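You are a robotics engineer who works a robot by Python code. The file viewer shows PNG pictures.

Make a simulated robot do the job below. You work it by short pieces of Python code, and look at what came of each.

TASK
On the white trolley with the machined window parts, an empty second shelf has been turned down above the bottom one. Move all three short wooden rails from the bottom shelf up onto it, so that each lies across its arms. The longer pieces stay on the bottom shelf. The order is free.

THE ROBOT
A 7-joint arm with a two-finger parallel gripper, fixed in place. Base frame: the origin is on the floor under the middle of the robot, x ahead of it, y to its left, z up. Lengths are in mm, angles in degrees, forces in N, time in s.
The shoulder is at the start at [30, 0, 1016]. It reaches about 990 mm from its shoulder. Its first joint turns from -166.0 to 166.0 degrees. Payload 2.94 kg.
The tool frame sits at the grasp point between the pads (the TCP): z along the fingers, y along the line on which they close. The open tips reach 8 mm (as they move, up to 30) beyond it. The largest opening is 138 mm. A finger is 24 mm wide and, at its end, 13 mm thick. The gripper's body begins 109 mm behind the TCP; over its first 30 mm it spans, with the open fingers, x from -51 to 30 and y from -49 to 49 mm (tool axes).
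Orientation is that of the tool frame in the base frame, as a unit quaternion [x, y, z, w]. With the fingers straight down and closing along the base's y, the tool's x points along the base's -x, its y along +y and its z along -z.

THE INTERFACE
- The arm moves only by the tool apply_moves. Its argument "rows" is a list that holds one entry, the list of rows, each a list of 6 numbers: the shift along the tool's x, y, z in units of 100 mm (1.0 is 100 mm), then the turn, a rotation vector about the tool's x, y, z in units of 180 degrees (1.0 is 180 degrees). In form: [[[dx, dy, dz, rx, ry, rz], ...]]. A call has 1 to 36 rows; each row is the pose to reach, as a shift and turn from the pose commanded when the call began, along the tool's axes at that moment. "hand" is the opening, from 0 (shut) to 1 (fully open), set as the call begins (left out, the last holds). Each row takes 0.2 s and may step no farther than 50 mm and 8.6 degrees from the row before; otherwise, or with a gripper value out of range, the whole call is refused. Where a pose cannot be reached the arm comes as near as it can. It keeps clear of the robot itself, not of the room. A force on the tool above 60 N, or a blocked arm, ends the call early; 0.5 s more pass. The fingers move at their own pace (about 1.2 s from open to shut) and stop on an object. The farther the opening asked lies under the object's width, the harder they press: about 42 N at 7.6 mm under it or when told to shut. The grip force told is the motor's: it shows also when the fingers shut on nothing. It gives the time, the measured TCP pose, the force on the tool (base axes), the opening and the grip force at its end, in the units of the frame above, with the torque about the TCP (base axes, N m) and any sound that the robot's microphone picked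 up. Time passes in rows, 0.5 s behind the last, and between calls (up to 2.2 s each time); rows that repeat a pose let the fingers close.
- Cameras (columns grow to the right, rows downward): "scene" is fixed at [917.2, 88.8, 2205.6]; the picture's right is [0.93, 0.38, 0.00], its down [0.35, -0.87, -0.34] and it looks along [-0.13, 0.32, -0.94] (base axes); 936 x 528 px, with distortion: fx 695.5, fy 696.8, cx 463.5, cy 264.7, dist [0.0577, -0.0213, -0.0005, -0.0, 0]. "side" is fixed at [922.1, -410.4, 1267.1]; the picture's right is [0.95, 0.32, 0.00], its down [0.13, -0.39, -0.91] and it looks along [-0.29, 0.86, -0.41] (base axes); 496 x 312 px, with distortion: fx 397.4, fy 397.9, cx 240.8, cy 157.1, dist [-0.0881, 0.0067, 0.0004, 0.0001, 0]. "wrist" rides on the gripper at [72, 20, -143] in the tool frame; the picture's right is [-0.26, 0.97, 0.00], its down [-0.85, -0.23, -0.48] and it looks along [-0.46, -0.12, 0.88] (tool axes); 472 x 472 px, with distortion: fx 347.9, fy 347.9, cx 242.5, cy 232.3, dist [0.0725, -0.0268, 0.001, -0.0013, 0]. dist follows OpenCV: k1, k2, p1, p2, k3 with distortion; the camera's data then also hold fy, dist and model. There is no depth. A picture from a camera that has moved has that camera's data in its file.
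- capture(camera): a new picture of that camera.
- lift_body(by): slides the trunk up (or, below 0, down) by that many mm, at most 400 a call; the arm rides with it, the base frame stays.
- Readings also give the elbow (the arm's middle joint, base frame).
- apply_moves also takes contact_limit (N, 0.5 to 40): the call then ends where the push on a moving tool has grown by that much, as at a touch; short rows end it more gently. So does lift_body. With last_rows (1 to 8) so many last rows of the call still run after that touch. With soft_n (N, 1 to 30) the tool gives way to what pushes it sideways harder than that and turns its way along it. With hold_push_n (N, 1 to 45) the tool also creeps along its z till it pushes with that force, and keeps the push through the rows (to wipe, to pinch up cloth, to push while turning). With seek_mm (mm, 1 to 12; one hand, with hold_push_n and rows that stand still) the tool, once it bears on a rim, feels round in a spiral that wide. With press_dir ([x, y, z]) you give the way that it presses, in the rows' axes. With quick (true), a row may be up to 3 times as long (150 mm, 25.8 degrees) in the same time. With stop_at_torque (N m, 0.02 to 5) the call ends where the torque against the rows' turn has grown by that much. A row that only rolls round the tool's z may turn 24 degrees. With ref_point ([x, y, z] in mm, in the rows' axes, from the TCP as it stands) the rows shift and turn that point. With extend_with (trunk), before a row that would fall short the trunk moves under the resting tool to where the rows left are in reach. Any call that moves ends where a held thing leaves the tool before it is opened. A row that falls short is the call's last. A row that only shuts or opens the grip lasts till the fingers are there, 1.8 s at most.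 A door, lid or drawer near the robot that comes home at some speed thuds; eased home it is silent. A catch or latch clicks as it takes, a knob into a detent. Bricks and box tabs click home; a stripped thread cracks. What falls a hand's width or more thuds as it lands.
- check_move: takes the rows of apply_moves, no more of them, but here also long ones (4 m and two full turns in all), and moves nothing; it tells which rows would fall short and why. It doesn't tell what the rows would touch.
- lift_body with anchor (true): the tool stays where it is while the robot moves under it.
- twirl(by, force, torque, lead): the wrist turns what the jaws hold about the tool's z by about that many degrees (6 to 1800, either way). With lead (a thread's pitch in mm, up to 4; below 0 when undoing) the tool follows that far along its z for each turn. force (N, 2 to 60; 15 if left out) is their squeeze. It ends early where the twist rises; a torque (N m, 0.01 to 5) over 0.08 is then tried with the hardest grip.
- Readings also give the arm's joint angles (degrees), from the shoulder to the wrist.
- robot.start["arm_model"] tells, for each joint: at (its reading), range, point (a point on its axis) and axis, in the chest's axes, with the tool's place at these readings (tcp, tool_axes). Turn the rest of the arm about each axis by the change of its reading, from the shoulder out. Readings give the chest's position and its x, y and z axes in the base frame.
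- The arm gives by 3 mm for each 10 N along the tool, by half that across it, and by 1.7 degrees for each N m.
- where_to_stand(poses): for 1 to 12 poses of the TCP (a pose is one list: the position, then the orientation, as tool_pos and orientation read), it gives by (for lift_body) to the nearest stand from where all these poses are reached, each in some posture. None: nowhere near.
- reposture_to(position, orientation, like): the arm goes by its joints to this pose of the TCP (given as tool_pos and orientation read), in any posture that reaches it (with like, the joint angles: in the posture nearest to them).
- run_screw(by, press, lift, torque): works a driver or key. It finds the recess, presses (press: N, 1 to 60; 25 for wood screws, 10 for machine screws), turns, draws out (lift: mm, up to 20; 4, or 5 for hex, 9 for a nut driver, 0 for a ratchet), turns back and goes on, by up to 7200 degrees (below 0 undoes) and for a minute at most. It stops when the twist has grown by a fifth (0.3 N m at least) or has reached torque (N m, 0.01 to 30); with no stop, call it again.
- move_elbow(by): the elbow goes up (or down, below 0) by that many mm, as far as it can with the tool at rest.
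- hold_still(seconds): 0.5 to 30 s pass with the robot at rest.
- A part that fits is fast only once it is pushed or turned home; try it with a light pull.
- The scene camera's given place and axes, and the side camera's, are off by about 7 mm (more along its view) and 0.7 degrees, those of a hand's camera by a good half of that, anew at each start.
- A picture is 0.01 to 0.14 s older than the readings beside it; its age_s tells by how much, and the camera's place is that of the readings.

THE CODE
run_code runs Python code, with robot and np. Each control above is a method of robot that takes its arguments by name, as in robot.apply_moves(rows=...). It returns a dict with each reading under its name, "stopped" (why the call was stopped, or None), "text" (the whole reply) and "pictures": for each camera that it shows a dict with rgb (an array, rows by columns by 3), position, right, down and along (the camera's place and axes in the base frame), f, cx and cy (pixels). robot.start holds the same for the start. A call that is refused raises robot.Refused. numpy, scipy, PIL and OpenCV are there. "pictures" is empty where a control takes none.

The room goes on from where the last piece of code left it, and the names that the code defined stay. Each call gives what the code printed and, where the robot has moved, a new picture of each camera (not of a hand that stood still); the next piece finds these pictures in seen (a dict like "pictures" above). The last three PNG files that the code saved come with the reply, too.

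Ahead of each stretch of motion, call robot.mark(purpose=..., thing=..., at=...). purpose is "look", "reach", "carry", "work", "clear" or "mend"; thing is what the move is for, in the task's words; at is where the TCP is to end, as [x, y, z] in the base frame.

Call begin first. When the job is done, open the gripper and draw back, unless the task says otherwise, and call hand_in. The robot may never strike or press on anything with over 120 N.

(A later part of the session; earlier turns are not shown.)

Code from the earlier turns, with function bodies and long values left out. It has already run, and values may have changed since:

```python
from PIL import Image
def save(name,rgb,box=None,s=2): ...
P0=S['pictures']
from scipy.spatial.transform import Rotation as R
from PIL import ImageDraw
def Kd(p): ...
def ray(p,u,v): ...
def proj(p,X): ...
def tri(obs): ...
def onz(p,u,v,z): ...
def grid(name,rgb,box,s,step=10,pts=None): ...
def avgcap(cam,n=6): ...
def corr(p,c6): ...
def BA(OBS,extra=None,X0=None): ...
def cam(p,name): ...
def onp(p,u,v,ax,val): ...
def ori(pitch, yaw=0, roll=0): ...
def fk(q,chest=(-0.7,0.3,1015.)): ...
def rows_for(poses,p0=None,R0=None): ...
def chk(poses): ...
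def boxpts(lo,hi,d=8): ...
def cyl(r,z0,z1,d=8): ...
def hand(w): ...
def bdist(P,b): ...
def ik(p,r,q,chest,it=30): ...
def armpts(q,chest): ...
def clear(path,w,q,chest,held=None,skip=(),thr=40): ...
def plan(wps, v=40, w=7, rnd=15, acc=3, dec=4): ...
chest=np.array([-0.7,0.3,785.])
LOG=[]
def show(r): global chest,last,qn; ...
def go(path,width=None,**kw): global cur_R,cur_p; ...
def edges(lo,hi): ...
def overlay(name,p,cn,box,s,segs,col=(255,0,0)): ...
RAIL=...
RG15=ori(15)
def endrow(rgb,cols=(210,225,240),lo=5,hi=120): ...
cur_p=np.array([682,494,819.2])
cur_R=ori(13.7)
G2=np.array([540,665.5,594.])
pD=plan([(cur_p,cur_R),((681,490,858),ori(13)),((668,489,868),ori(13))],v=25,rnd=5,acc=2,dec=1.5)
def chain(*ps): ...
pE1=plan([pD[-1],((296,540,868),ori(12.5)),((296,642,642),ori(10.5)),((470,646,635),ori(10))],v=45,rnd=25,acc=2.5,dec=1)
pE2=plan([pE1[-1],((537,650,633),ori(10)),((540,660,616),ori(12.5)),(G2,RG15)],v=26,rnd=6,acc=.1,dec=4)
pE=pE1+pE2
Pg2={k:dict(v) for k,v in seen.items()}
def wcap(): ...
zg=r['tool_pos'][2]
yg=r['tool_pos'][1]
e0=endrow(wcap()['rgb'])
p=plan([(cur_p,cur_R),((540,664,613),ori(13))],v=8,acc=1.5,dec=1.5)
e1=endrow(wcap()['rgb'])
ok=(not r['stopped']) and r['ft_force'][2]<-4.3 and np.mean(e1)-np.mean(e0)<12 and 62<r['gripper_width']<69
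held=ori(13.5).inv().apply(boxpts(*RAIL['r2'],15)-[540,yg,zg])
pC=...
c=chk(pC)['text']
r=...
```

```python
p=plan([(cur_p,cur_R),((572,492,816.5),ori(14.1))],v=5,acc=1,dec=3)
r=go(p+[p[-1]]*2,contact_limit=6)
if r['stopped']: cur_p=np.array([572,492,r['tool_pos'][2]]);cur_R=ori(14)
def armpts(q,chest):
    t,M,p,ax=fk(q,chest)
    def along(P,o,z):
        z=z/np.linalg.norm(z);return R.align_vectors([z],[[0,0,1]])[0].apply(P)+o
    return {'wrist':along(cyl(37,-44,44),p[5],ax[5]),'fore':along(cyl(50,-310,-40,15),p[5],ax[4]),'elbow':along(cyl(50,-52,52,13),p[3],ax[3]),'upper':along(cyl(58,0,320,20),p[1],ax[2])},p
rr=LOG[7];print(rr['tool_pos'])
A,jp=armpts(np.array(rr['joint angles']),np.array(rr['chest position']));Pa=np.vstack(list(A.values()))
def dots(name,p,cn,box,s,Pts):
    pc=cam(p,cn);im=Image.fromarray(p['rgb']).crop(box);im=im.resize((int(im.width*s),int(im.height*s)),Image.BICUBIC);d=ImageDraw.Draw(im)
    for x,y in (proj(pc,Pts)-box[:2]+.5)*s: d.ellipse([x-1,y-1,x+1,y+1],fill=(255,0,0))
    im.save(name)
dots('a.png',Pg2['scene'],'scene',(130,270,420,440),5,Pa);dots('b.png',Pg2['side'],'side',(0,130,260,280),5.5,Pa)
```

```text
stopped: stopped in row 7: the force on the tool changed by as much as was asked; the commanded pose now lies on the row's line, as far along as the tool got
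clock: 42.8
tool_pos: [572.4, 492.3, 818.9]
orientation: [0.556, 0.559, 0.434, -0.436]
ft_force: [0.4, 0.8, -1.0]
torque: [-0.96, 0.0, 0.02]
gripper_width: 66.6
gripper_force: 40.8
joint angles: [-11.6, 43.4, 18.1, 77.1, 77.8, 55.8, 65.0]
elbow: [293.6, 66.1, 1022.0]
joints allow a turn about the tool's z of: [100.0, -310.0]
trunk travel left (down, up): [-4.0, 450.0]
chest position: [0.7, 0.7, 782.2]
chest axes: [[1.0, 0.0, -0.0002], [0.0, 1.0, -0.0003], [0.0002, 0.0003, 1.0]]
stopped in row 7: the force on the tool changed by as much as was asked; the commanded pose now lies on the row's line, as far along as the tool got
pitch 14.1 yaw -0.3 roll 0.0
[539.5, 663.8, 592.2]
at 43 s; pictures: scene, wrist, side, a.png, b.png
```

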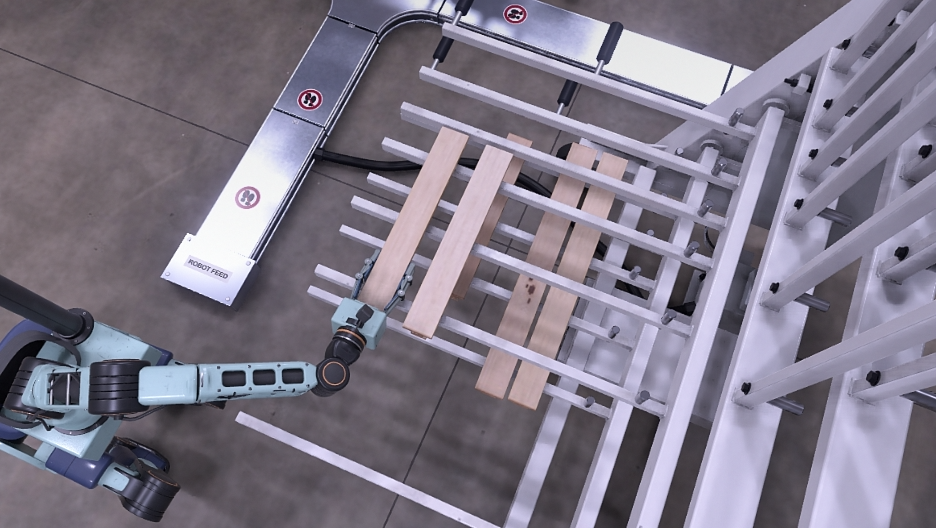

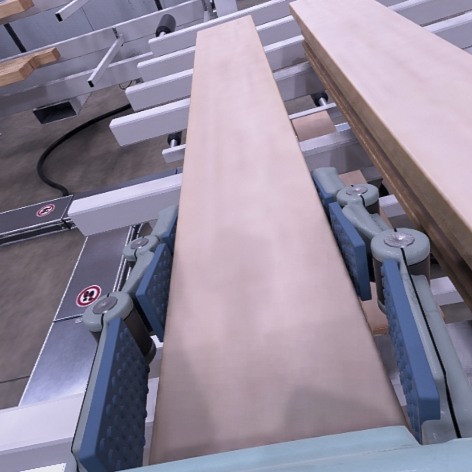

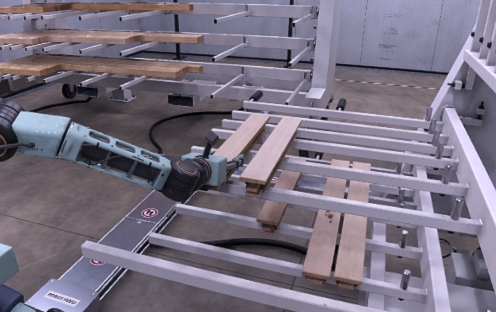

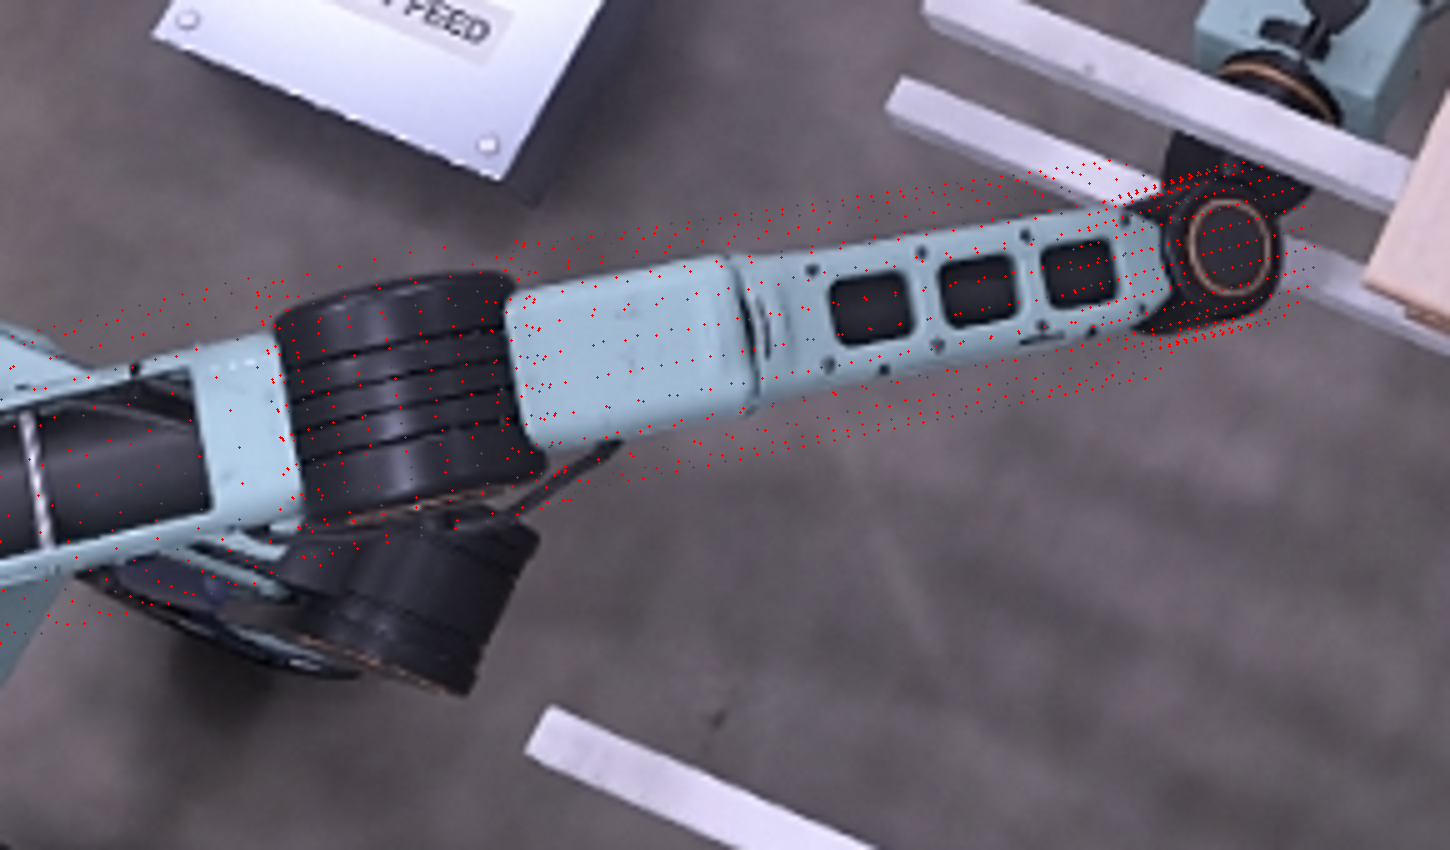

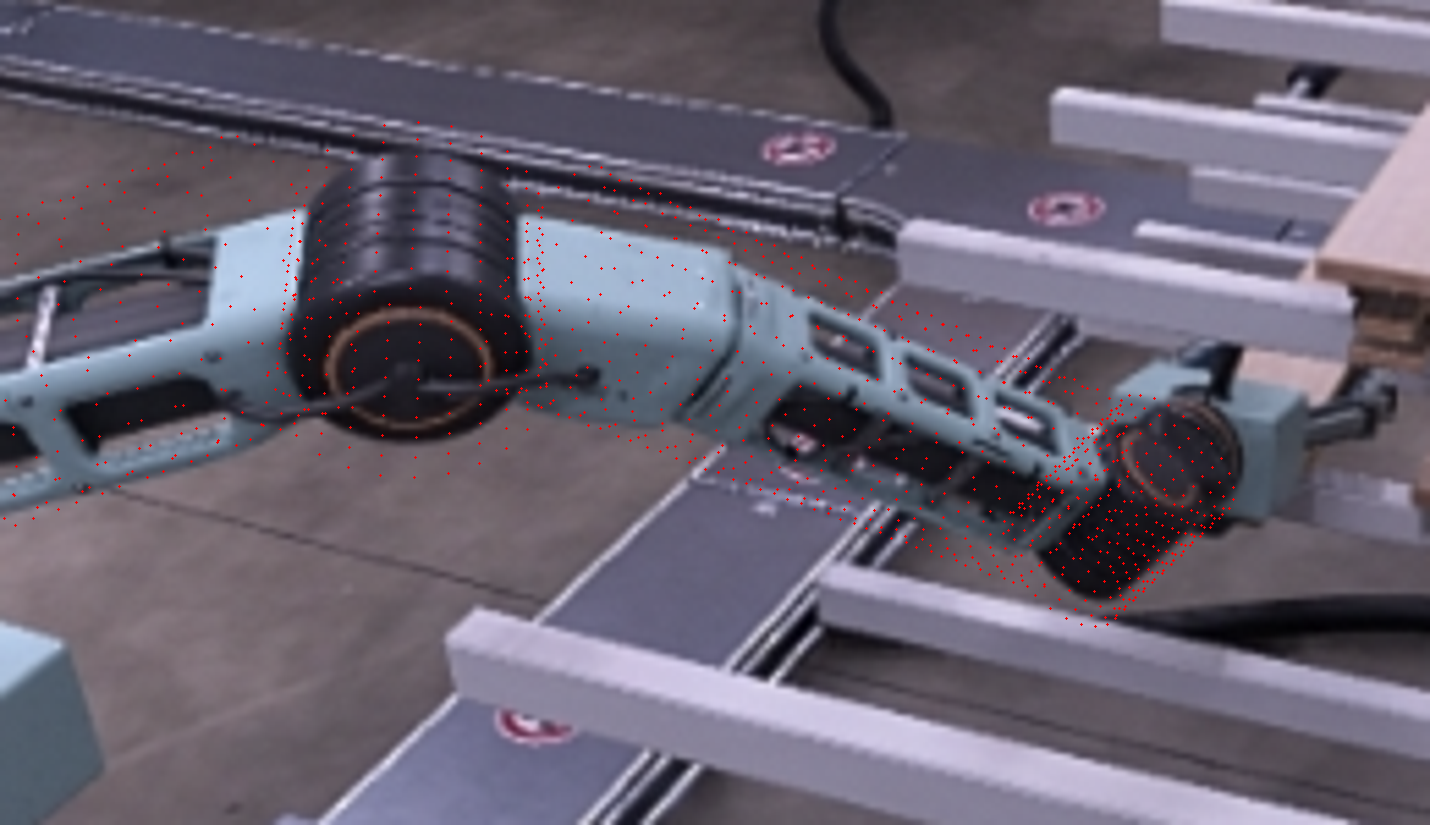

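```python
RAIL['r2']=(np.array([539,386,776.8]),np.array([606,850,827.3]))
pD=plan([(cur_p,cur_R),((571,488,858),ori(13)),((558,487,868),ori(13))],v=25,rnd=5,acc=2,dec=1.5)
q=clear(pD,88,qn,chest)
H3=(np.array([678,597,593.]),ori(15,11))
pE1=plan([pD[-1],((294,505,868),ori(13)),((294,532,606),ori(13,4)),((590,534,598),ori(13,18))],v=45,rnd=25,acc=2.5,dec=1)
pE2=plan([pE1[-1],((680,538,596),ori(13.5,19)),H3],v=26,rnd=6,acc=.1,dec=4)
q=clear(pE1+pE2,100,q,chest,thr=50)
pH=plan([H3,((597,599,593),ori(15,11))],v=14,acc=2,dec=2)
q=clear(pH,100,q,chest,skip=('r3',),thr=50)
pG=plan([pH[-1],((633,668.5,593),ori(15,12))],v=20,acc=2,dec=3)
q=clear(pG,100,q,chest,skip=('r3',),thr=50)
print(chk(pD+pE1+pE2)['text'],chk((pD+pE1+pE2)[::2]+[H3]+pH+pG)['text'])
```

```text
rows 4 max wrist dist 598 q end [-11.  38.  19.  79.  78.  57.  68.] elbow [ 270.   58. 1047.]
  qmin [-11.  38.  18.  77.  78.  56.  65.] qmax [-11.  43.  19.  79.  78.  57.  69.]
   [((3.4, 0), ('prox', 'r2')), ((6.2, 0), ('body', 'r2')), ((9.2, 0), ('fing', 'r1')), ((9.4, 1), ('fing', 'r2')), ((10.5, 0), ('box', 'r2')), ((12.9, 0), ('prox', 'r1')), ((29.6, 0), ('body', 'r1'))]
rows 29 max wrist dist 697 q end [-27.  82.   7.  36.  88.  45.  65.] elbow [350. 170. 797.]
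  qmin [-27.  10.   7.  36.  79.  41.  -6.] qmax [-10.  82.  30. 131. 137.  59.  67.]
   [((7.0, 28), ('fing', 'r3')), ((19.3, 28), ('cam', 'U1')), ((20.3, 25), ('elbow', 'U0')), ((21.8, 24), ('box', 'L1')), ((23.7, 1), ('box', 'r2')), ((23.9, 0), ('fing', 'r2')), ((24.8, 28), ('fing', 'L2')), ((27.2, 28), ('prox', 'r3')), ((33.4, 23), ('fore', 'U0')), ((37.3, 1), ('body', 'r2')), ((38.8, 0), ('fing', 'r1')), ((41.5, 25), ('body', 'L1'))]
rows 8 max wrist dist 694 q end [-25.  69.  16.  67. 103.  40.  39.] elbow [343. 154. 880.]
  qmin [-27.  69.   8.  38.  89.  40.  39.] qmax [-25.  81.  16.  67. 103.  45.  64.]
   [((19.3, 0), ('cam', 'U1')), ((24.8, 7), ('fing', 'L2')), ((26.7, 0), ('box', 'L1')), ((34.3, 1), ('elbow', 'U0')), ((42.1, 0), ('fore', 'U0')), ((45.9, 0), ('body', 'L1')), ((49.6, 0), ('cam', 'r1')), ((49.6, 4), ('cam', 'r2'))]
rows 7 max wrist dist 695 q end [-34.  82.  10.  37.  91.  37.  63.] elbow [328. 206. 800.]
  qmin [-34.  70.  10.  37.  91.  37.  39.] qmax [-25.  82.  16.  66. 103.  40.  63.]
   [((19.3, 0), ('cam', 'U1')), ((24.8, 1), ('fing', 'L2')), ((28.1, 0), ('box', 'L1')), ((28.7, 5), ('fore', 'r2')), ((28.9, 6), ('fore', 'U1')), ((29.5, 6), ('wrist', 'U1')), ((46.6, 6), ('prox', 'L2')), ((47.2, 6), ('neck', 'U1')), ((47.4, 0), ('body', 'L1')), ((49.6, 0), ('cam', 'r2'))]
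every row is in reach every row is in reach
at 43 s; pictures: scene, wrist, side
```

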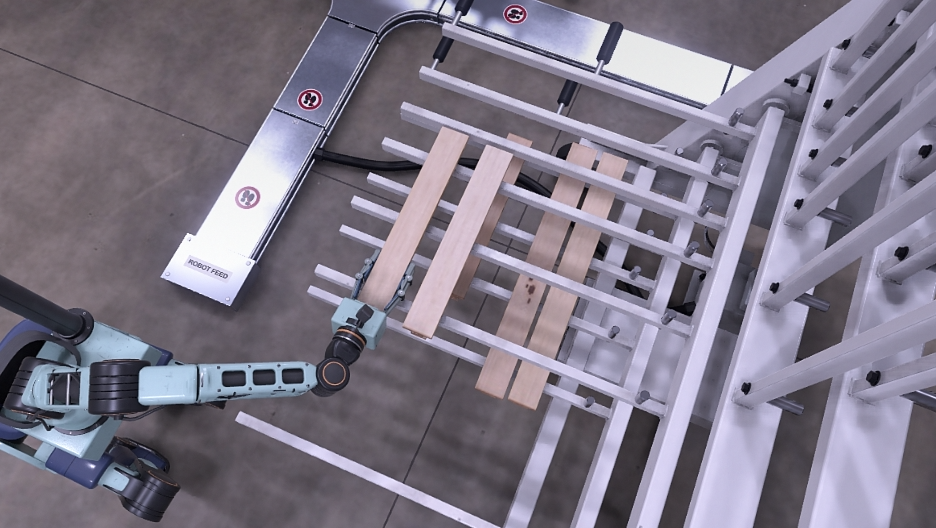

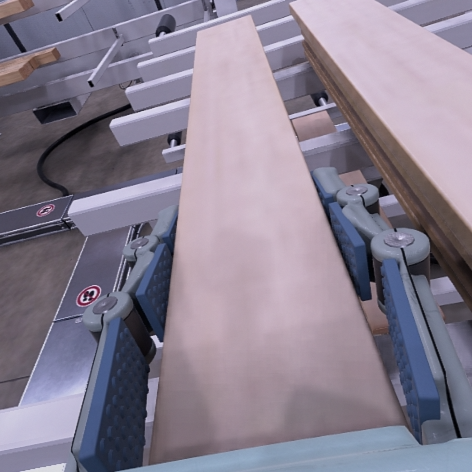

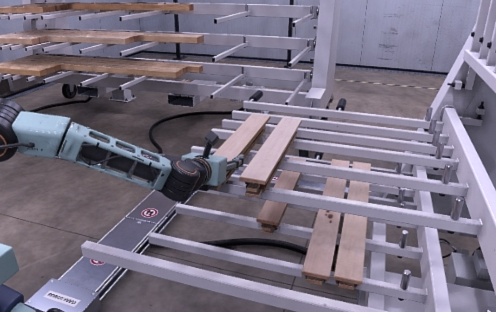

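```python
pE1=plan([pD[-1],((294,505,868),ori(13)),((294,532,604),ori(13,4)),((590,535,598),ori(13,20))],v=45,rnd=25,acc=2.5,dec=1)
pE2=plan([pE1[-1],((681,538,596),ori(13.5,21)),H3],v=26,rnd=6,acc=.1,dec=4)
q=clear(pD+pE1+pE2,100,qn,chest,thr=50,skip=('r1','r2'))
c=chk(pD+pE1+pE2)['text'];print(c)
if c=='every row is in reach':
    robot.mark(purpose='clear',thing='second short wooden rail',at=[558,487,868])
    r=go([(cur_p,cur_R)]*3+pD,88)
    if not r['stopped'] and r['gripper_width']>83 and abs(r['ft_force'][2])<2.5:
        robot.mark(purpose='reach',thing='third short wooden rail',at=H3[0].tolist())
        r=go(pE1+pE2,100)
```

```text
rows 33 max wrist dist 697 q end [-27.  82.   8.  36.  88.  45.  65.] elbow [350. 170. 797.]
  qmin [-27.  10.   8.  36.  78.  39.  -7.] qmax [-10.  82.  30. 131. 137.  59.  69.]
   [((5.3, 28), ('fing', 'r3')), ((19.3, 32), ('cam', 'U1')), ((21.2, 29), ('elbow', 'U0')), ((21.8, 28), ('box', 'L1')), ((24.8, 32), ('fing', 'L2')), ((27.2, 32), ('prox', 'r3')), ((35.2, 28), ('fore', 'U0')), ((41.5, 29), ('body', 'L1')), ((42.6, 0), ('fing', 'U1')), ((45.2, 27), ('fing', 'L1')), ((48.1, 13), ('prox', 'U1')), ((48.2, 27), ('prox', 'L1'))]
every row is in reach
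stopped: None
clock: 45.4
tool_pos: [558.3, 486.4, 868.7]
orientation: [0.553, 0.556, 0.439, -0.438]
ft_force: [0.3, 0.3, 0.4]
torque: [-0.01, -0.03, -0.03]
gripper_width: 87.2
gripper_force: 0.0
joint angles: [-10.8, 38.0, 18.7, 78.8, 77.6, 56.6, 68.6]
elbow: [270.3, 58.7, 1047.2]
joints allow a turn about the tool's z of: [100.0, -320.0]
trunk travel left (down, up): [-4.0, 450.0]
chest position: [0.6, 0.5, 782.2]
chest axes: [[1.0, 0.0, 0.0], [0.0, 1.0, 0.0], [0.0, 0.0, 1.0]]
pitch 13.3 yaw -0.1 roll 0.2
stopped: None
clock: 51.7
tool_pos: [678.8, 597.6, 593.2]
orientation: [0.612, 0.506, 0.468, -0.387]
ft_force: [-0.1, 0.3, 0.7]
torque: [0.01, -0.04, 0.01]
gripper_width: 99.1
gripper_force: 0.1
joint angles: [-27.2, 83.5, 8.1, 33.4, 85.8, 45.2, 67.4]
elbow: [350.3, 169.8, 791.6]
joints allow a turn about the tool's z of: [100.0, -240.0]
trunk travel left (down, up): [-4.0, 450.0]
chest position: [0.6, 0.5, 782.4]
chest axes: [[1.0, 0.0, 0.0], [0.0, 1.0, 0.0], [0.0, 0.0, 1.0]]
pitch 15.2 yaw 10.8 roll -0.0
at 52 s; pictures: scene, wrist, side
```

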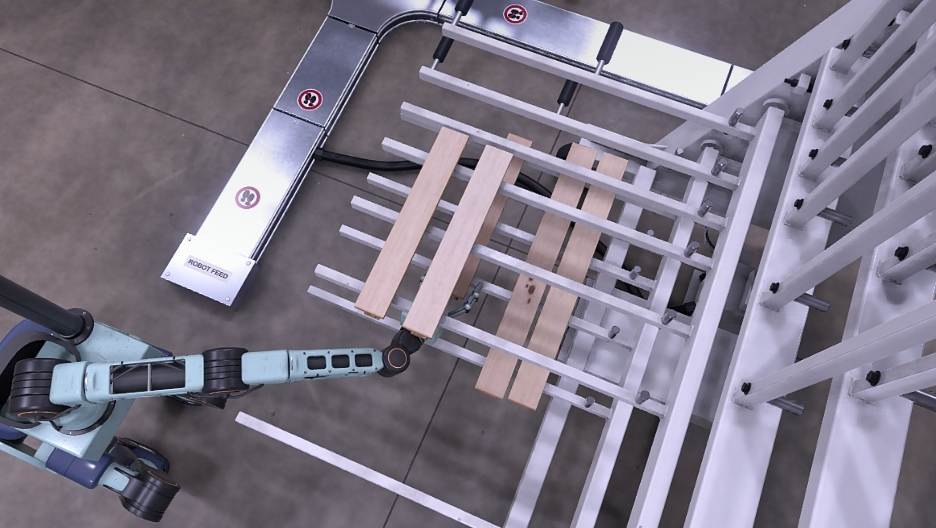

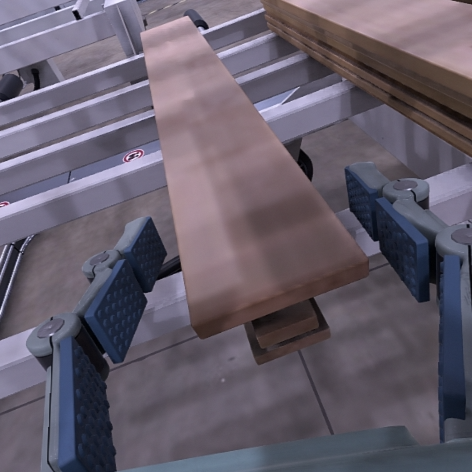

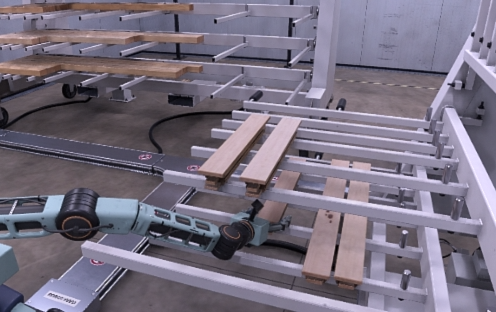

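```python
wc=cam(seen['wrist'],'wrist');print([onz(wc,u,v,601.3) for u,v in [(191,324),(368,258),(140,32),(188,16)]])
robot.mark(purpose='work',thing='third short wooden rail',at=[597,600,593])
pH=plan([(cur_p,cur_R),((597,600,593),ori(15,11))],v=12,acc=3,dec=2)
r=go(pH)
w=wcap();grid('a.png',w['rgb'],(100,0,420,400),4,20)
```

```text
[array([645.3, 556.5, 601.3]), array([713.1, 555.7, 601.3]), array([ 646.4, 1032.6,  601.3]), array([ 713.4, 1023.2,  601.3])]
stopped: None
clock: 54.0
tool_pos: [596.4, 600.0, 593.1]
orientation: [0.612, 0.506, 0.469, -0.387]
ft_force: [0.8, 0.0, -0.5]
torque: [-0.03, -0.01, -0.01]
gripper_width: 99.1
gripper_force: 0.4
joint angles: [-24.7, 69.5, 16.2, 66.3, 102.5, 40.2, 39.1]
elbow: [340.9, 155.4, 878.8]
joints allow a turn about the tool's z of: [130.0, -220.0]
trunk travel left (down, up): [-4.0, 450.0]
chest position: [0.6, 0.5, 782.2]
chest axes: [[1.0, 0.0, 0.0], [0.0, 1.0, 0.0], [0.0, 0.0, 1.0]]
pitch 15.1 yaw 10.9 roll 0.1
at 54 s; pictures: scene, wrist, side, a.png
```

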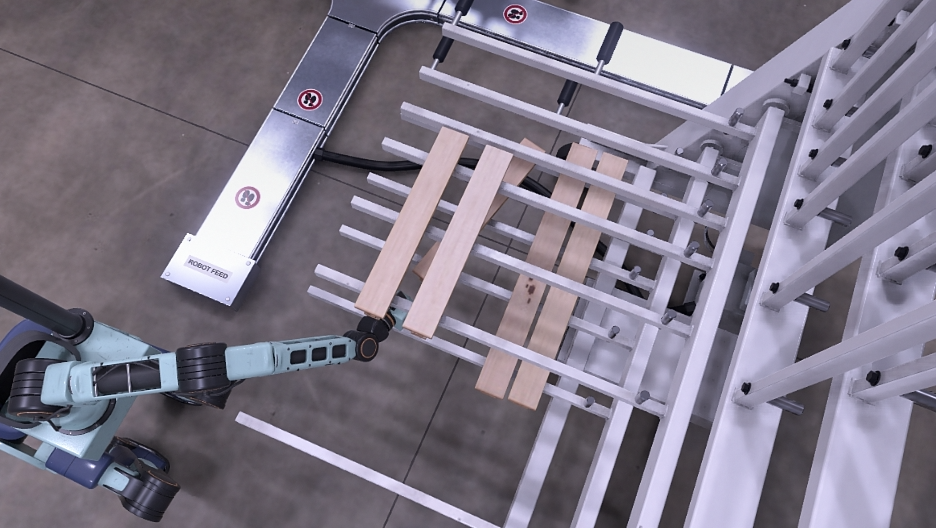

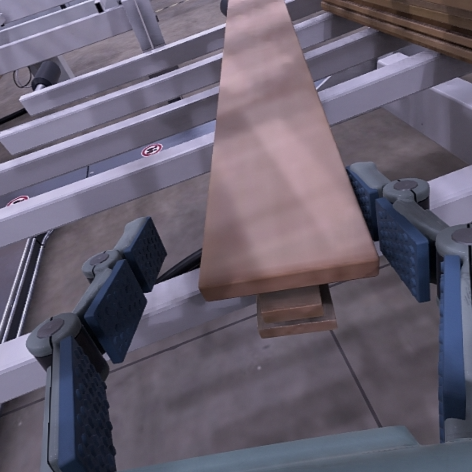

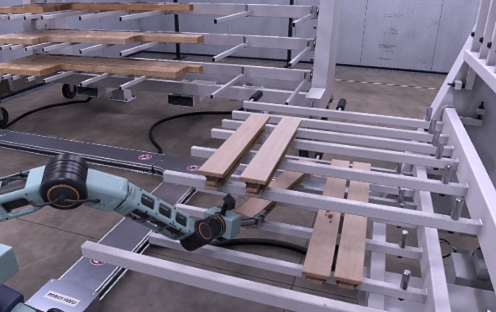

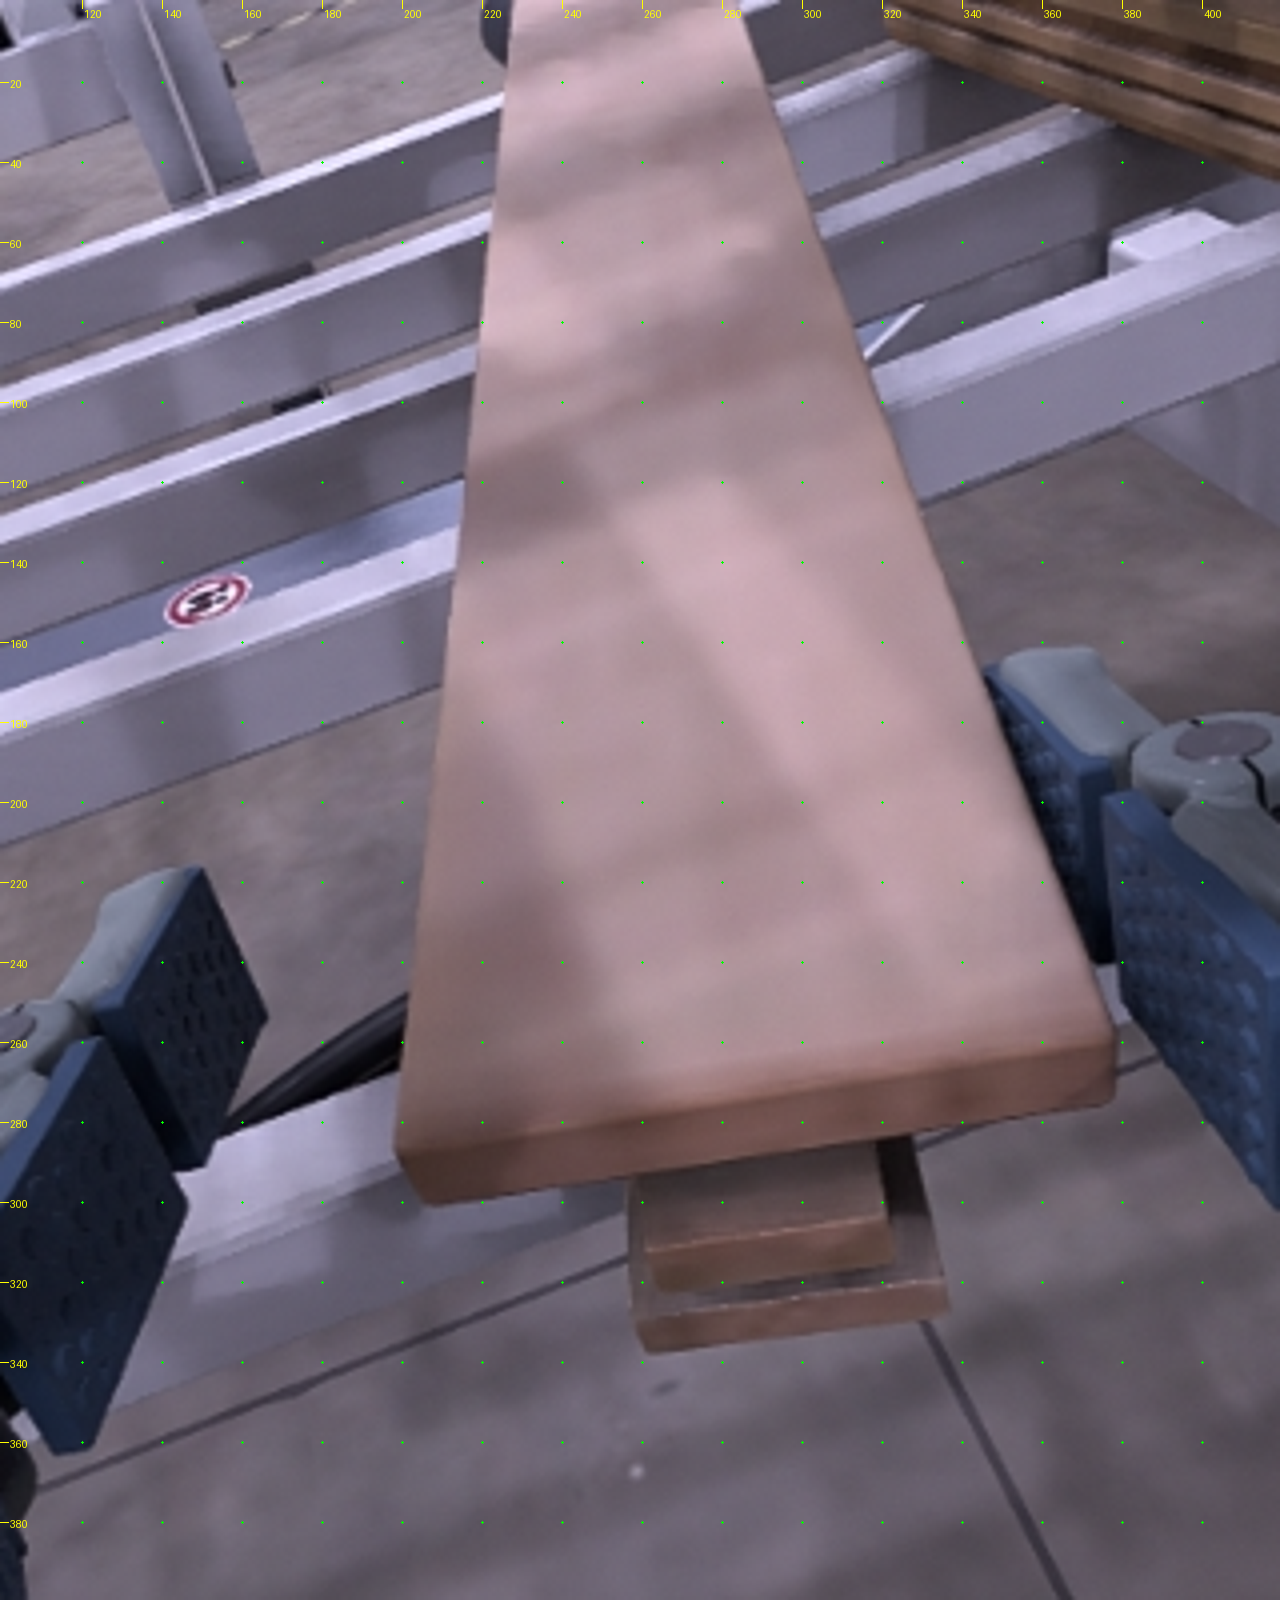

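```python
wc=cam(w,'wrist')
a,b,a2,b2=[onz(wc,u,v,601.3) for u,v in [(198.5,288.5),(378.5,258.5),(225.7,20),(291.5,20)]]
print(a,b,a2,b2,np.linalg.norm(a-b))
ya=[np.degrees(np.arctan2(*(d[:2]))) for d in (a2-a,b2-b)];print(ya)
s2=cam(seen['scene'],'scene');print(onz(s2,525,137.5,601.3),onz(s2,546,150.5,601.3))
yaw3=float(np.mean(ya));E3=(a+b)/2-[0,1.5,0];d3=np.array([np.sin(np.radians(yaw3)),np.cos(np.radians(yaw3)),0])
G3=E3+107*d3+[0.5,0,0];G3[2]=593;print(G3,yaw3)
mid=E3+50*d3-[3,0,0];mid[2]=595
pG=plan([(cur_p,cur_R),(mid,ori(15,yaw3)),(G3,ori(15,yaw3))],v=20,rnd=6,acc=2,dec=3)
q=clear(pG,100,qn,chest,skip=('r3',),thr=50);print(chk(pG)['text'])
Rz=R.from_euler('z',-yaw3,degrees=True);bx=(np.array([-33.5,0,-50.5]),np.array([33.5,469,0]))
for k,v in hand(100).items(): print(k,[round(bdist(Rz.inv().apply(r_.apply(v)+p_-E3),bx),1) for p_,r_ in pG])
```

```text
[567.9 574.9 601.3] [633.7 557.7 601.3] [666.1 945.  601.3] [714.  856.6 601.3] 68.01088148230404
[np.float64(14.860090268430563), np.float64(15.037549060344341)]
[ 692.1 1025.3  601.3] [ 756.8 1010.2  601.3]
[628.9  668.18 593.  ] 14.948819664387452
rows 7 max wrist dist 683 q end [-33.  79.  14.  44.  98.  33.  54.] elbow [329. 202. 820.]
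  qmin [-33.  69.  14.  44.  98.  33.  37.] qmax [-25.  79.  17.  66. 106.  39.  54.]
   [((18.9, 0), ('cam', 'U1')), ((25.2, 0), ('fing', 'L2')), ((25.4, 6), ('fore', 'U1')), ((28.0, 6), ('wrist', 'U1')), ((28.6, 0), ('box', 'L1')), ((28.7, 5), ('fore', 'r2')), ((46.6, 6), ('neck', 'U1')), ((46.6, 6), ('prox', 'L2')), ((47.8, 0), ('body', 'L1')), ((48.1, 1), ('cam', 'r2'))]
every row is in reach
body [69.4, 60.7, 45.1, 28.4, 15.1, 6.6, 3.7]
box [78.2, 67.9, 51.6, 34.5, 20.2, 11.7, 8.8]
cam [98.8, 92.0, 79.8, 68.4, 60.9, 57.6, 56.7]
neck [132.6, 123.7, 108.0, 91.4, 77.5, 69.2, 66.5]
fing [4.6, 11.6, 14.5, 15.5, 16.3, 16.2, 16.0]
prox [24.0, 16.4, 8.6, 2.4, 2.9, 2.7, 2.5]
at 54 s; pictures: scene, wrist, side
```

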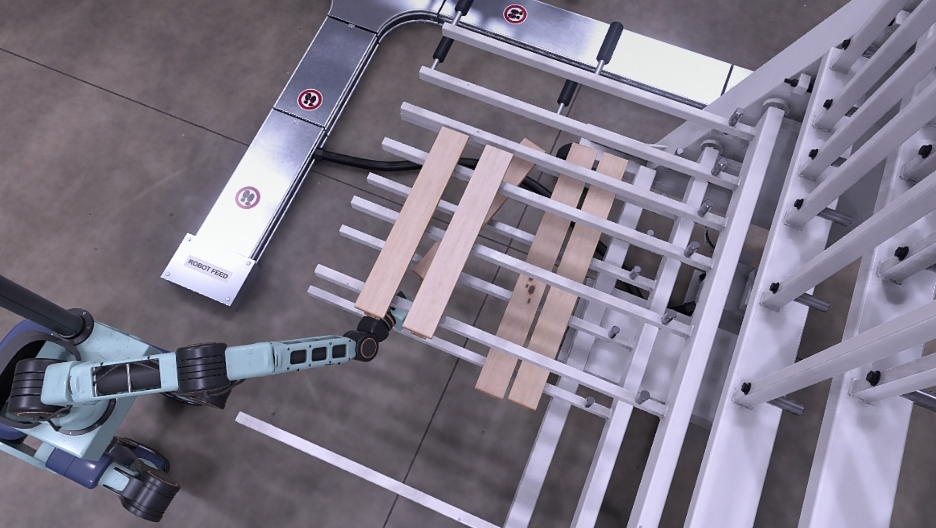

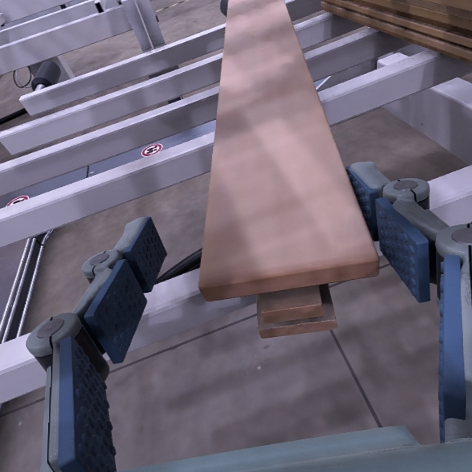

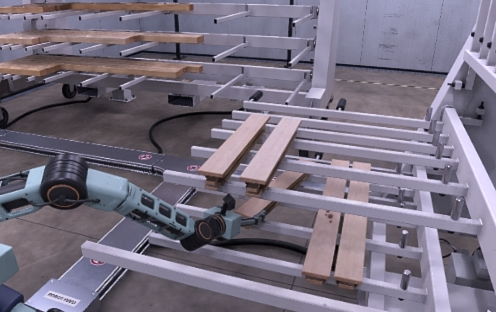

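```python
robot.mark(purpose='reach',thing='third short wooden rail',at=G3.round(1).tolist())
r=go(pG)
if not r['stopped'] and np.linalg.norm(r['ft_force'])<3:
    r=go([(cur_p,cur_R)],0);Gm=np.array(r['tool_pos'])
    wa=wcap();e0=endrow(wa['rgb'],lo=2);print(e0)
    if 62<r['gripper_width']<70:
        robot.mark(purpose='carry',thing='third short wooden rail',at=[464,490,819])
        p=plan([(cur_p,cur_R),(G3+[-2,-3,20],ori(13,yaw3))],v=8,acc=1.5,dec=1.5)
        r=go(p);e1=endrow(wcap()['rgb'],lo=2);print(e1)
    save('a.png',wa['rgb'],None,1)
```

```text
stopped: None
clock: 55.8
tool_pos: [628.4, 668.1, 594.7]
orientation: [0.629, 0.485, 0.481, -0.371]
ft_force: [0.5, 0.2, 0.0]
torque: [-0.02, 0.0, -0.01]
gripper_width: 99.1
gripper_force: 0.1
joint angles: [-32.8, 79.1, 14.0, 43.5, 96.1, 32.7, 55.0]
elbow: [328.1, 200.9, 817.5]
joints allow a turn about the tool's z of: [110.0, -230.0]
trunk travel left (down, up): [-4.0, 450.0]
chest position: [0.6, 0.5, 782.2]
chest axes: [[1.0, 0.0, 0.0], [0.0, 1.0, 0.0], [0.0, 0.0, 1.0]]
pitch 15.2 yaw 14.7 roll -0.0
stopped: None
clock: 57.1
tool_pos: [628.8, 667.8, 595.0]
orientation: [0.629, 0.484, 0.482, -0.371]
ft_force: [0.3, 0.8, -1.3]
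mean force: [0.09, -0.18, -0.04]
torque: [0.07, -0.18, -0.14]
gripper_width: 67.5
gripper_force: 41.0
joint angles: [-32.7, 79.1, 14.1, 43.6, 96.3, 32.7, 54.9]
elbow: [328.1, 200.9, 817.5]
joints allow a turn about the tool's z of: [110.0, -230.0]
trunk travel left (down, up): [-4.0, 450.0]
chest position: [0.6, 0.5, 782.2]
chest axes: [[1.0, 0.0, 0.0], [0.0, 1.0, 0.0], [0.0, 0.0, 1.0]]
pitch 15.1 yaw 14.8 roll -0.0
[np.float64(21.85), np.float64(16.86), np.float64(12.07)]
stopped: None
clock: 58.4
tool_pos: [626.0, 663.8, 613.5]
orientation: [0.624, 0.481, 0.49, -0.374]
ft_force: [-0.1, -0.4, -6.0]
torque: [-0.78, 0.17, -0.01]
gripper_width: 67.5
gripper_force: 41.6
joint angles: [-31.1, 75.9, 16.3, 48.5, 99.0, 32.6, 49.9]
elbow: [330.1, 193.5, 837.1]
joints allow a turn about the tool's z of: [120.0, -230.0]
trunk travel left (down, up): [-4.0, 450.0]
chest position: [0.9, 0.9, 782.2]
chest axes: [[1.0, 0.0, -0.0006], [0.0, 1.0, -0.0007], [0.0006, 0.0007, 1.0]]
pitch 13.9 yaw 15.0 roll 0.3
[np.float64(31.34), np.float64(26.54), np.float64(21.68)]
at 58 s; pictures: scene, wrist, side, a.png
```

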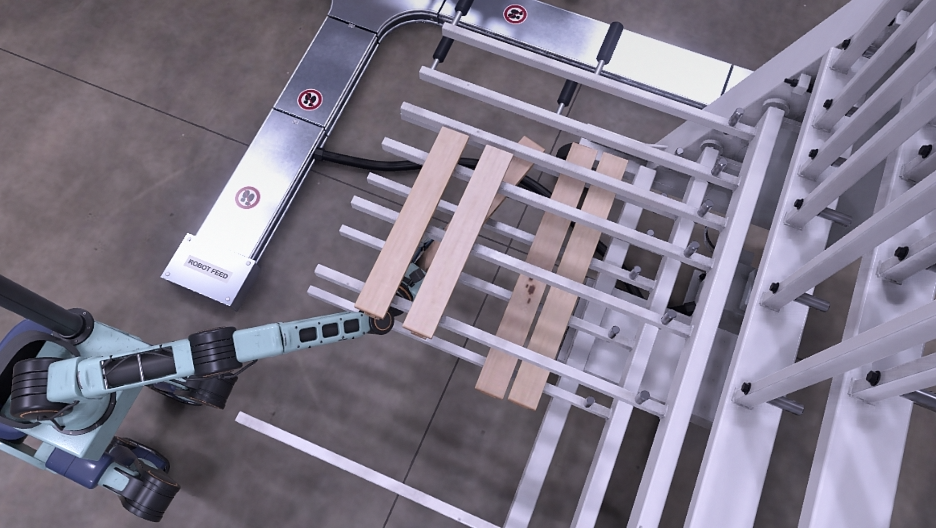

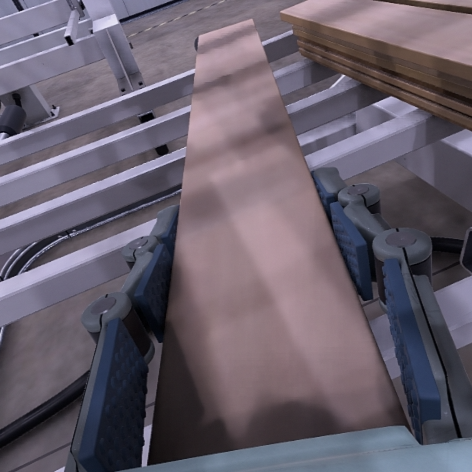

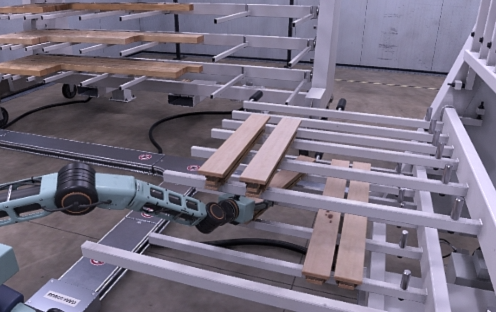

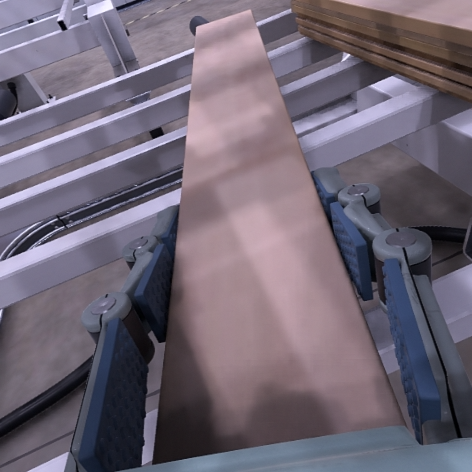

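```python
e2=endrow(wcap()['rgb'],lo=2);print(e1,e2)
held=ori(13.3,yaw3).inv().apply(Rz.apply(boxpts(*bx,15))+E3-Gm)
pC=plan([(cur_p,cur_R),((470,654,616),ori(12.6,0)),((308,650,622),ori(12.6)),((308,515,866),ori(12.6)),((436,493,858),ori(12.6)),((464,490,838),ori(12.6))],v=31,rnd=24,acc=4,dec=5)
q=clear(pC,67.5,qn,chest,held,skip=('r3',))
c=chk(pC)['text'];print(c)
if abs(np.mean(e2)-np.mean(e1))<.6 and c=='every row is in reach':
    r=go(pC);print(endrow(wcap()['rgb']))
```

```text
[np.float64(31.34), np.float64(26.54), np.float64(21.68)] [np.float64(31.36), np.float64(26.54), np.float64(21.68)]
rows 30 max wrist dist 674 q end [ -6.  29.  27. 102.  89.  51.  52.] elbow [ 230.   38. 1082.]
  qmin [-32.  13.  17.  49.  89.  33.   2.] qmax [ -6.  76.  34. 123. 134.  51.  52.]
   [((16.2, 29), ('fing', 'r2')), ((16.4, 29), ('held', 'U1')), ((17.7, 0), ('held', 'L2')), ((18.7, 0), ('held', 'L3')), ((18.7, 29), ('held', 'U2')), ((19.3, 0), ('held', 'L4')), ((19.7, 0), ('wrist', 'U1')), ((19.9, 0), ('held', 'L5')), ((20.6, 29), ('held', 'U3')), ((21.2, 0), ('fore', 'U1')), ((21.2, 0), ('fore', 'r2')), ((21.7, 29), ('prox', 'r2'))]
every row is in reach
stopped: None
clock: 65.6
tool_pos: [462.6, 489.4, 838.2]
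orientation: [0.551, 0.553, 0.442, -0.441]
ft_force: [-0.7, 0.7, -6.4]
torque: [-0.77, -0.01, -0.01]
gripper_width: 67.5
gripper_force: 41.6
joint angles: [-8.1, 28.7, 24.7, 101.9, 90.2, 51.6, 51.7]
elbow: [224.6, 42.4, 1085.0]
joints allow a turn about the tool's z of: [120.0, -220.0]
trunk travel left (down, up): [-4.0, 450.0]
chest position: [0.7, 0.8, 782.1]
chest axes: [[1.0, 0.0, -0.0003], [0.0, 1.0, -0.0006], [0.0003, 0.0006, 1.0]]
pitch 12.7 yaw -0.0 roll 0.2
[np.float64(31.36), np.float64(27.0), np.float64(22.39)]
at 66 s; pictures: scene, wrist, side
```

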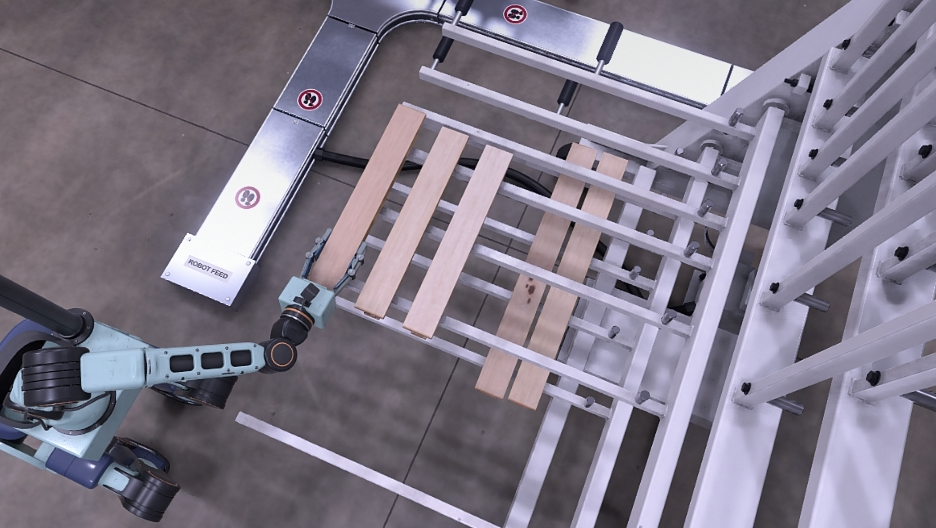

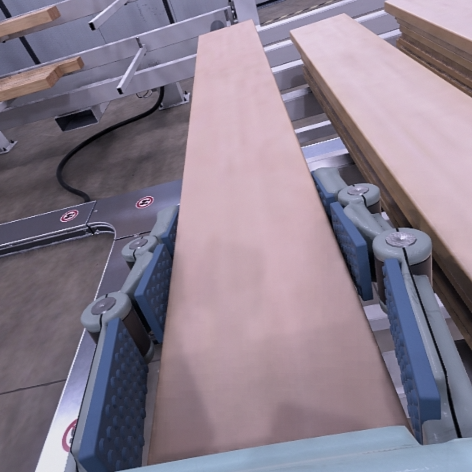

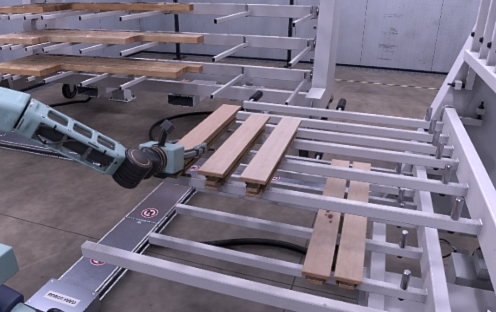

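```python
p=plan([(cur_p,cur_R),((466,490,818.5),ori(13.2))],v=5,acc=1,dec=3)
r=go(p+[p[-1]]*2,contact_limit=6)
if r['stopped']: cur_p=np.array([466,490,r['tool_pos'][2]]);cur_R=ori(13.15)
if r['tool_pos'][2]<823.5 and (r['stopped'] or r['ft_force'][2]>-3):
    pD=plan([(cur_p,cur_R),((465,484,866),ori(13)),((400,470,935),ori(15))],v=28,rnd=8,acc=2,dec=3)
    RAIL['r3']=(np.array([432,383,776.8]),np.array([500,852,827.3]))
    clear(pD,86,qn,chest)
    robot.mark(purpose='clear',thing='third short wooden rail',at=[400,470,935])
    r=go([(cur_p,cur_R)]*3+pD,86)
```

```text
stopped: stopped in row 8: the force on the tool changed by as much as was asked; the commanded pose now lies on the row's line, as far along as the tool got
clock: 67.9
tool_pos: [464.8, 489.6, 819.7]
orientation: [0.553, 0.557, 0.436, -0.439]
ft_force: [0.6, 1.3, -0.7]
mean force: [-0.38, 0.87, -0.87]
torque: [-0.94, 0.12, -0.03]
gripper_width: 67.5
gripper_force: 41.2
joint angles: [-8.4, 30.5, 24.4, 101.8, 89.9, 51.1, 50.4]
elbow: [236.5, 45.2, 1078.0]
joints allow a turn about the tool's z of: [120.0, -220.0]
trunk travel left (down, up): [-4.0, 450.0]
chest position: [0.7, 0.6, 782.1]
chest axes: [[1.0, 0.0, -0.0001], [0.0, 1.0, -0.0003], [0.0001, 0.0003, 1.0]]
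stopped in row 8: the force on the tool changed by as much as was asked; the commanded pose now lies on the row's line, as far along as the tool got
pitch 13.5 yaw -0.4 roll 0.0
rows 8 max wrist dist 505 q end [ -7.  11.  25. 107.  85.  53.  68.] elbow [ 125.   27. 1130.]
  qmin [ -8.  11.  24. 101.  85.  51.  51.] qmax [ -7.  30.  25. 107.  90.  53.  68.]
   [((3.2, 0), ('prox', 'r3')), ((5.1, 0), ('fing', 'r2')), ((5.6, 0), ('body', 'r3')), ((8.5, 1), ('fing', 'r3')), ((8.8, 0), ('prox', 'r2')), ((9.7, 0), ('box', 'r3')), ((25.5, 0), ('body', 'r2'))]
stopped: None
clock: 72.8
tool_pos: [398.8, 470.9, 935.3]
orientation: [0.559, 0.564, 0.429, -0.43]
ft_force: [-0.4, 0.1, -0.2]
torque: [-0.01, 0.0, 0.04]
gripper_width: 85.1
gripper_force: 0.1
joint angles: [-6.9, 10.9, 25.2, 106.6, 85.2, 53.4, 67.9]
elbow: [126.1, 27.2, 1130.9]
joints allow a turn about the tool's z of: [100.0, -240.0]
trunk travel left (down, up): [-4.0, 450.0]
chest position: [0.6, 0.5, 782.1]
chest axes: [[1.0, 0.0, 0.0], [0.0, 1.0, 0.0], [0.0, 0.0, 1.0]]
pitch 15.2 yaw -0.3 roll 0.2
at 73 s; pictures: scene, wrist, side
```

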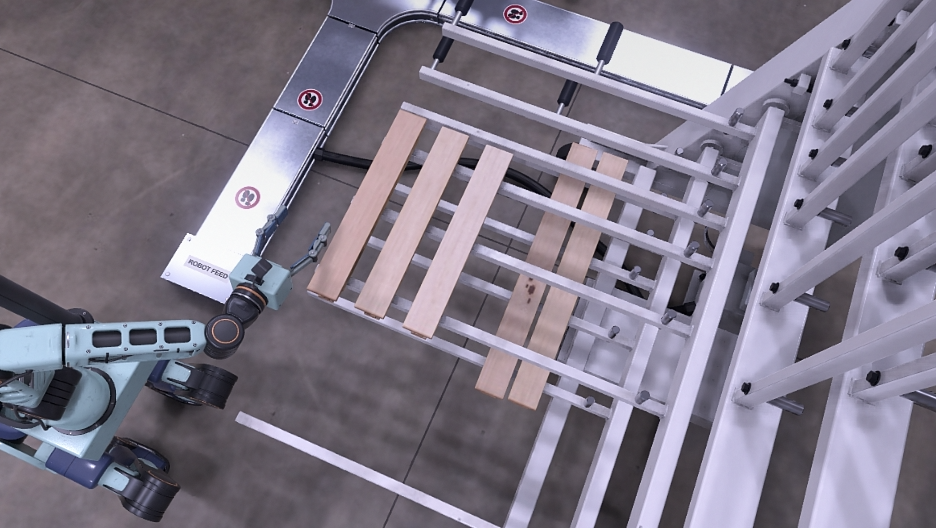

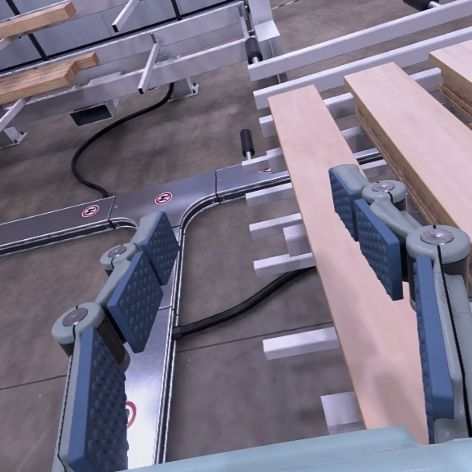

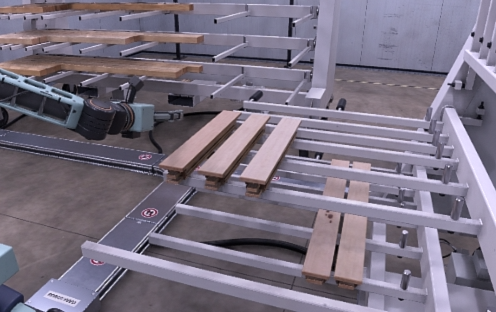

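```python
tops=[]
for k in ('r1','r2','r3'):
    tops+=[e for e in edges(*RAIL[k]) if e[0][2]>820 and e[1][2]>820]
overlay('a.png',seen['scene'],'scene',(280,80,660,430),3.5,tops)
overlay('b.png',seen['side'],'side',(140,90,400,300),5,tops)
d=np.abs(seen['scene']['rgb'].astype(int)-P0['scene']['rgb'].astype(int)).clip(0,85).astype(np.uint8)*3
save('c.png',d,None,1.3)
```

```text
at 73 s; pictures: a.png, b.png, c.png
```

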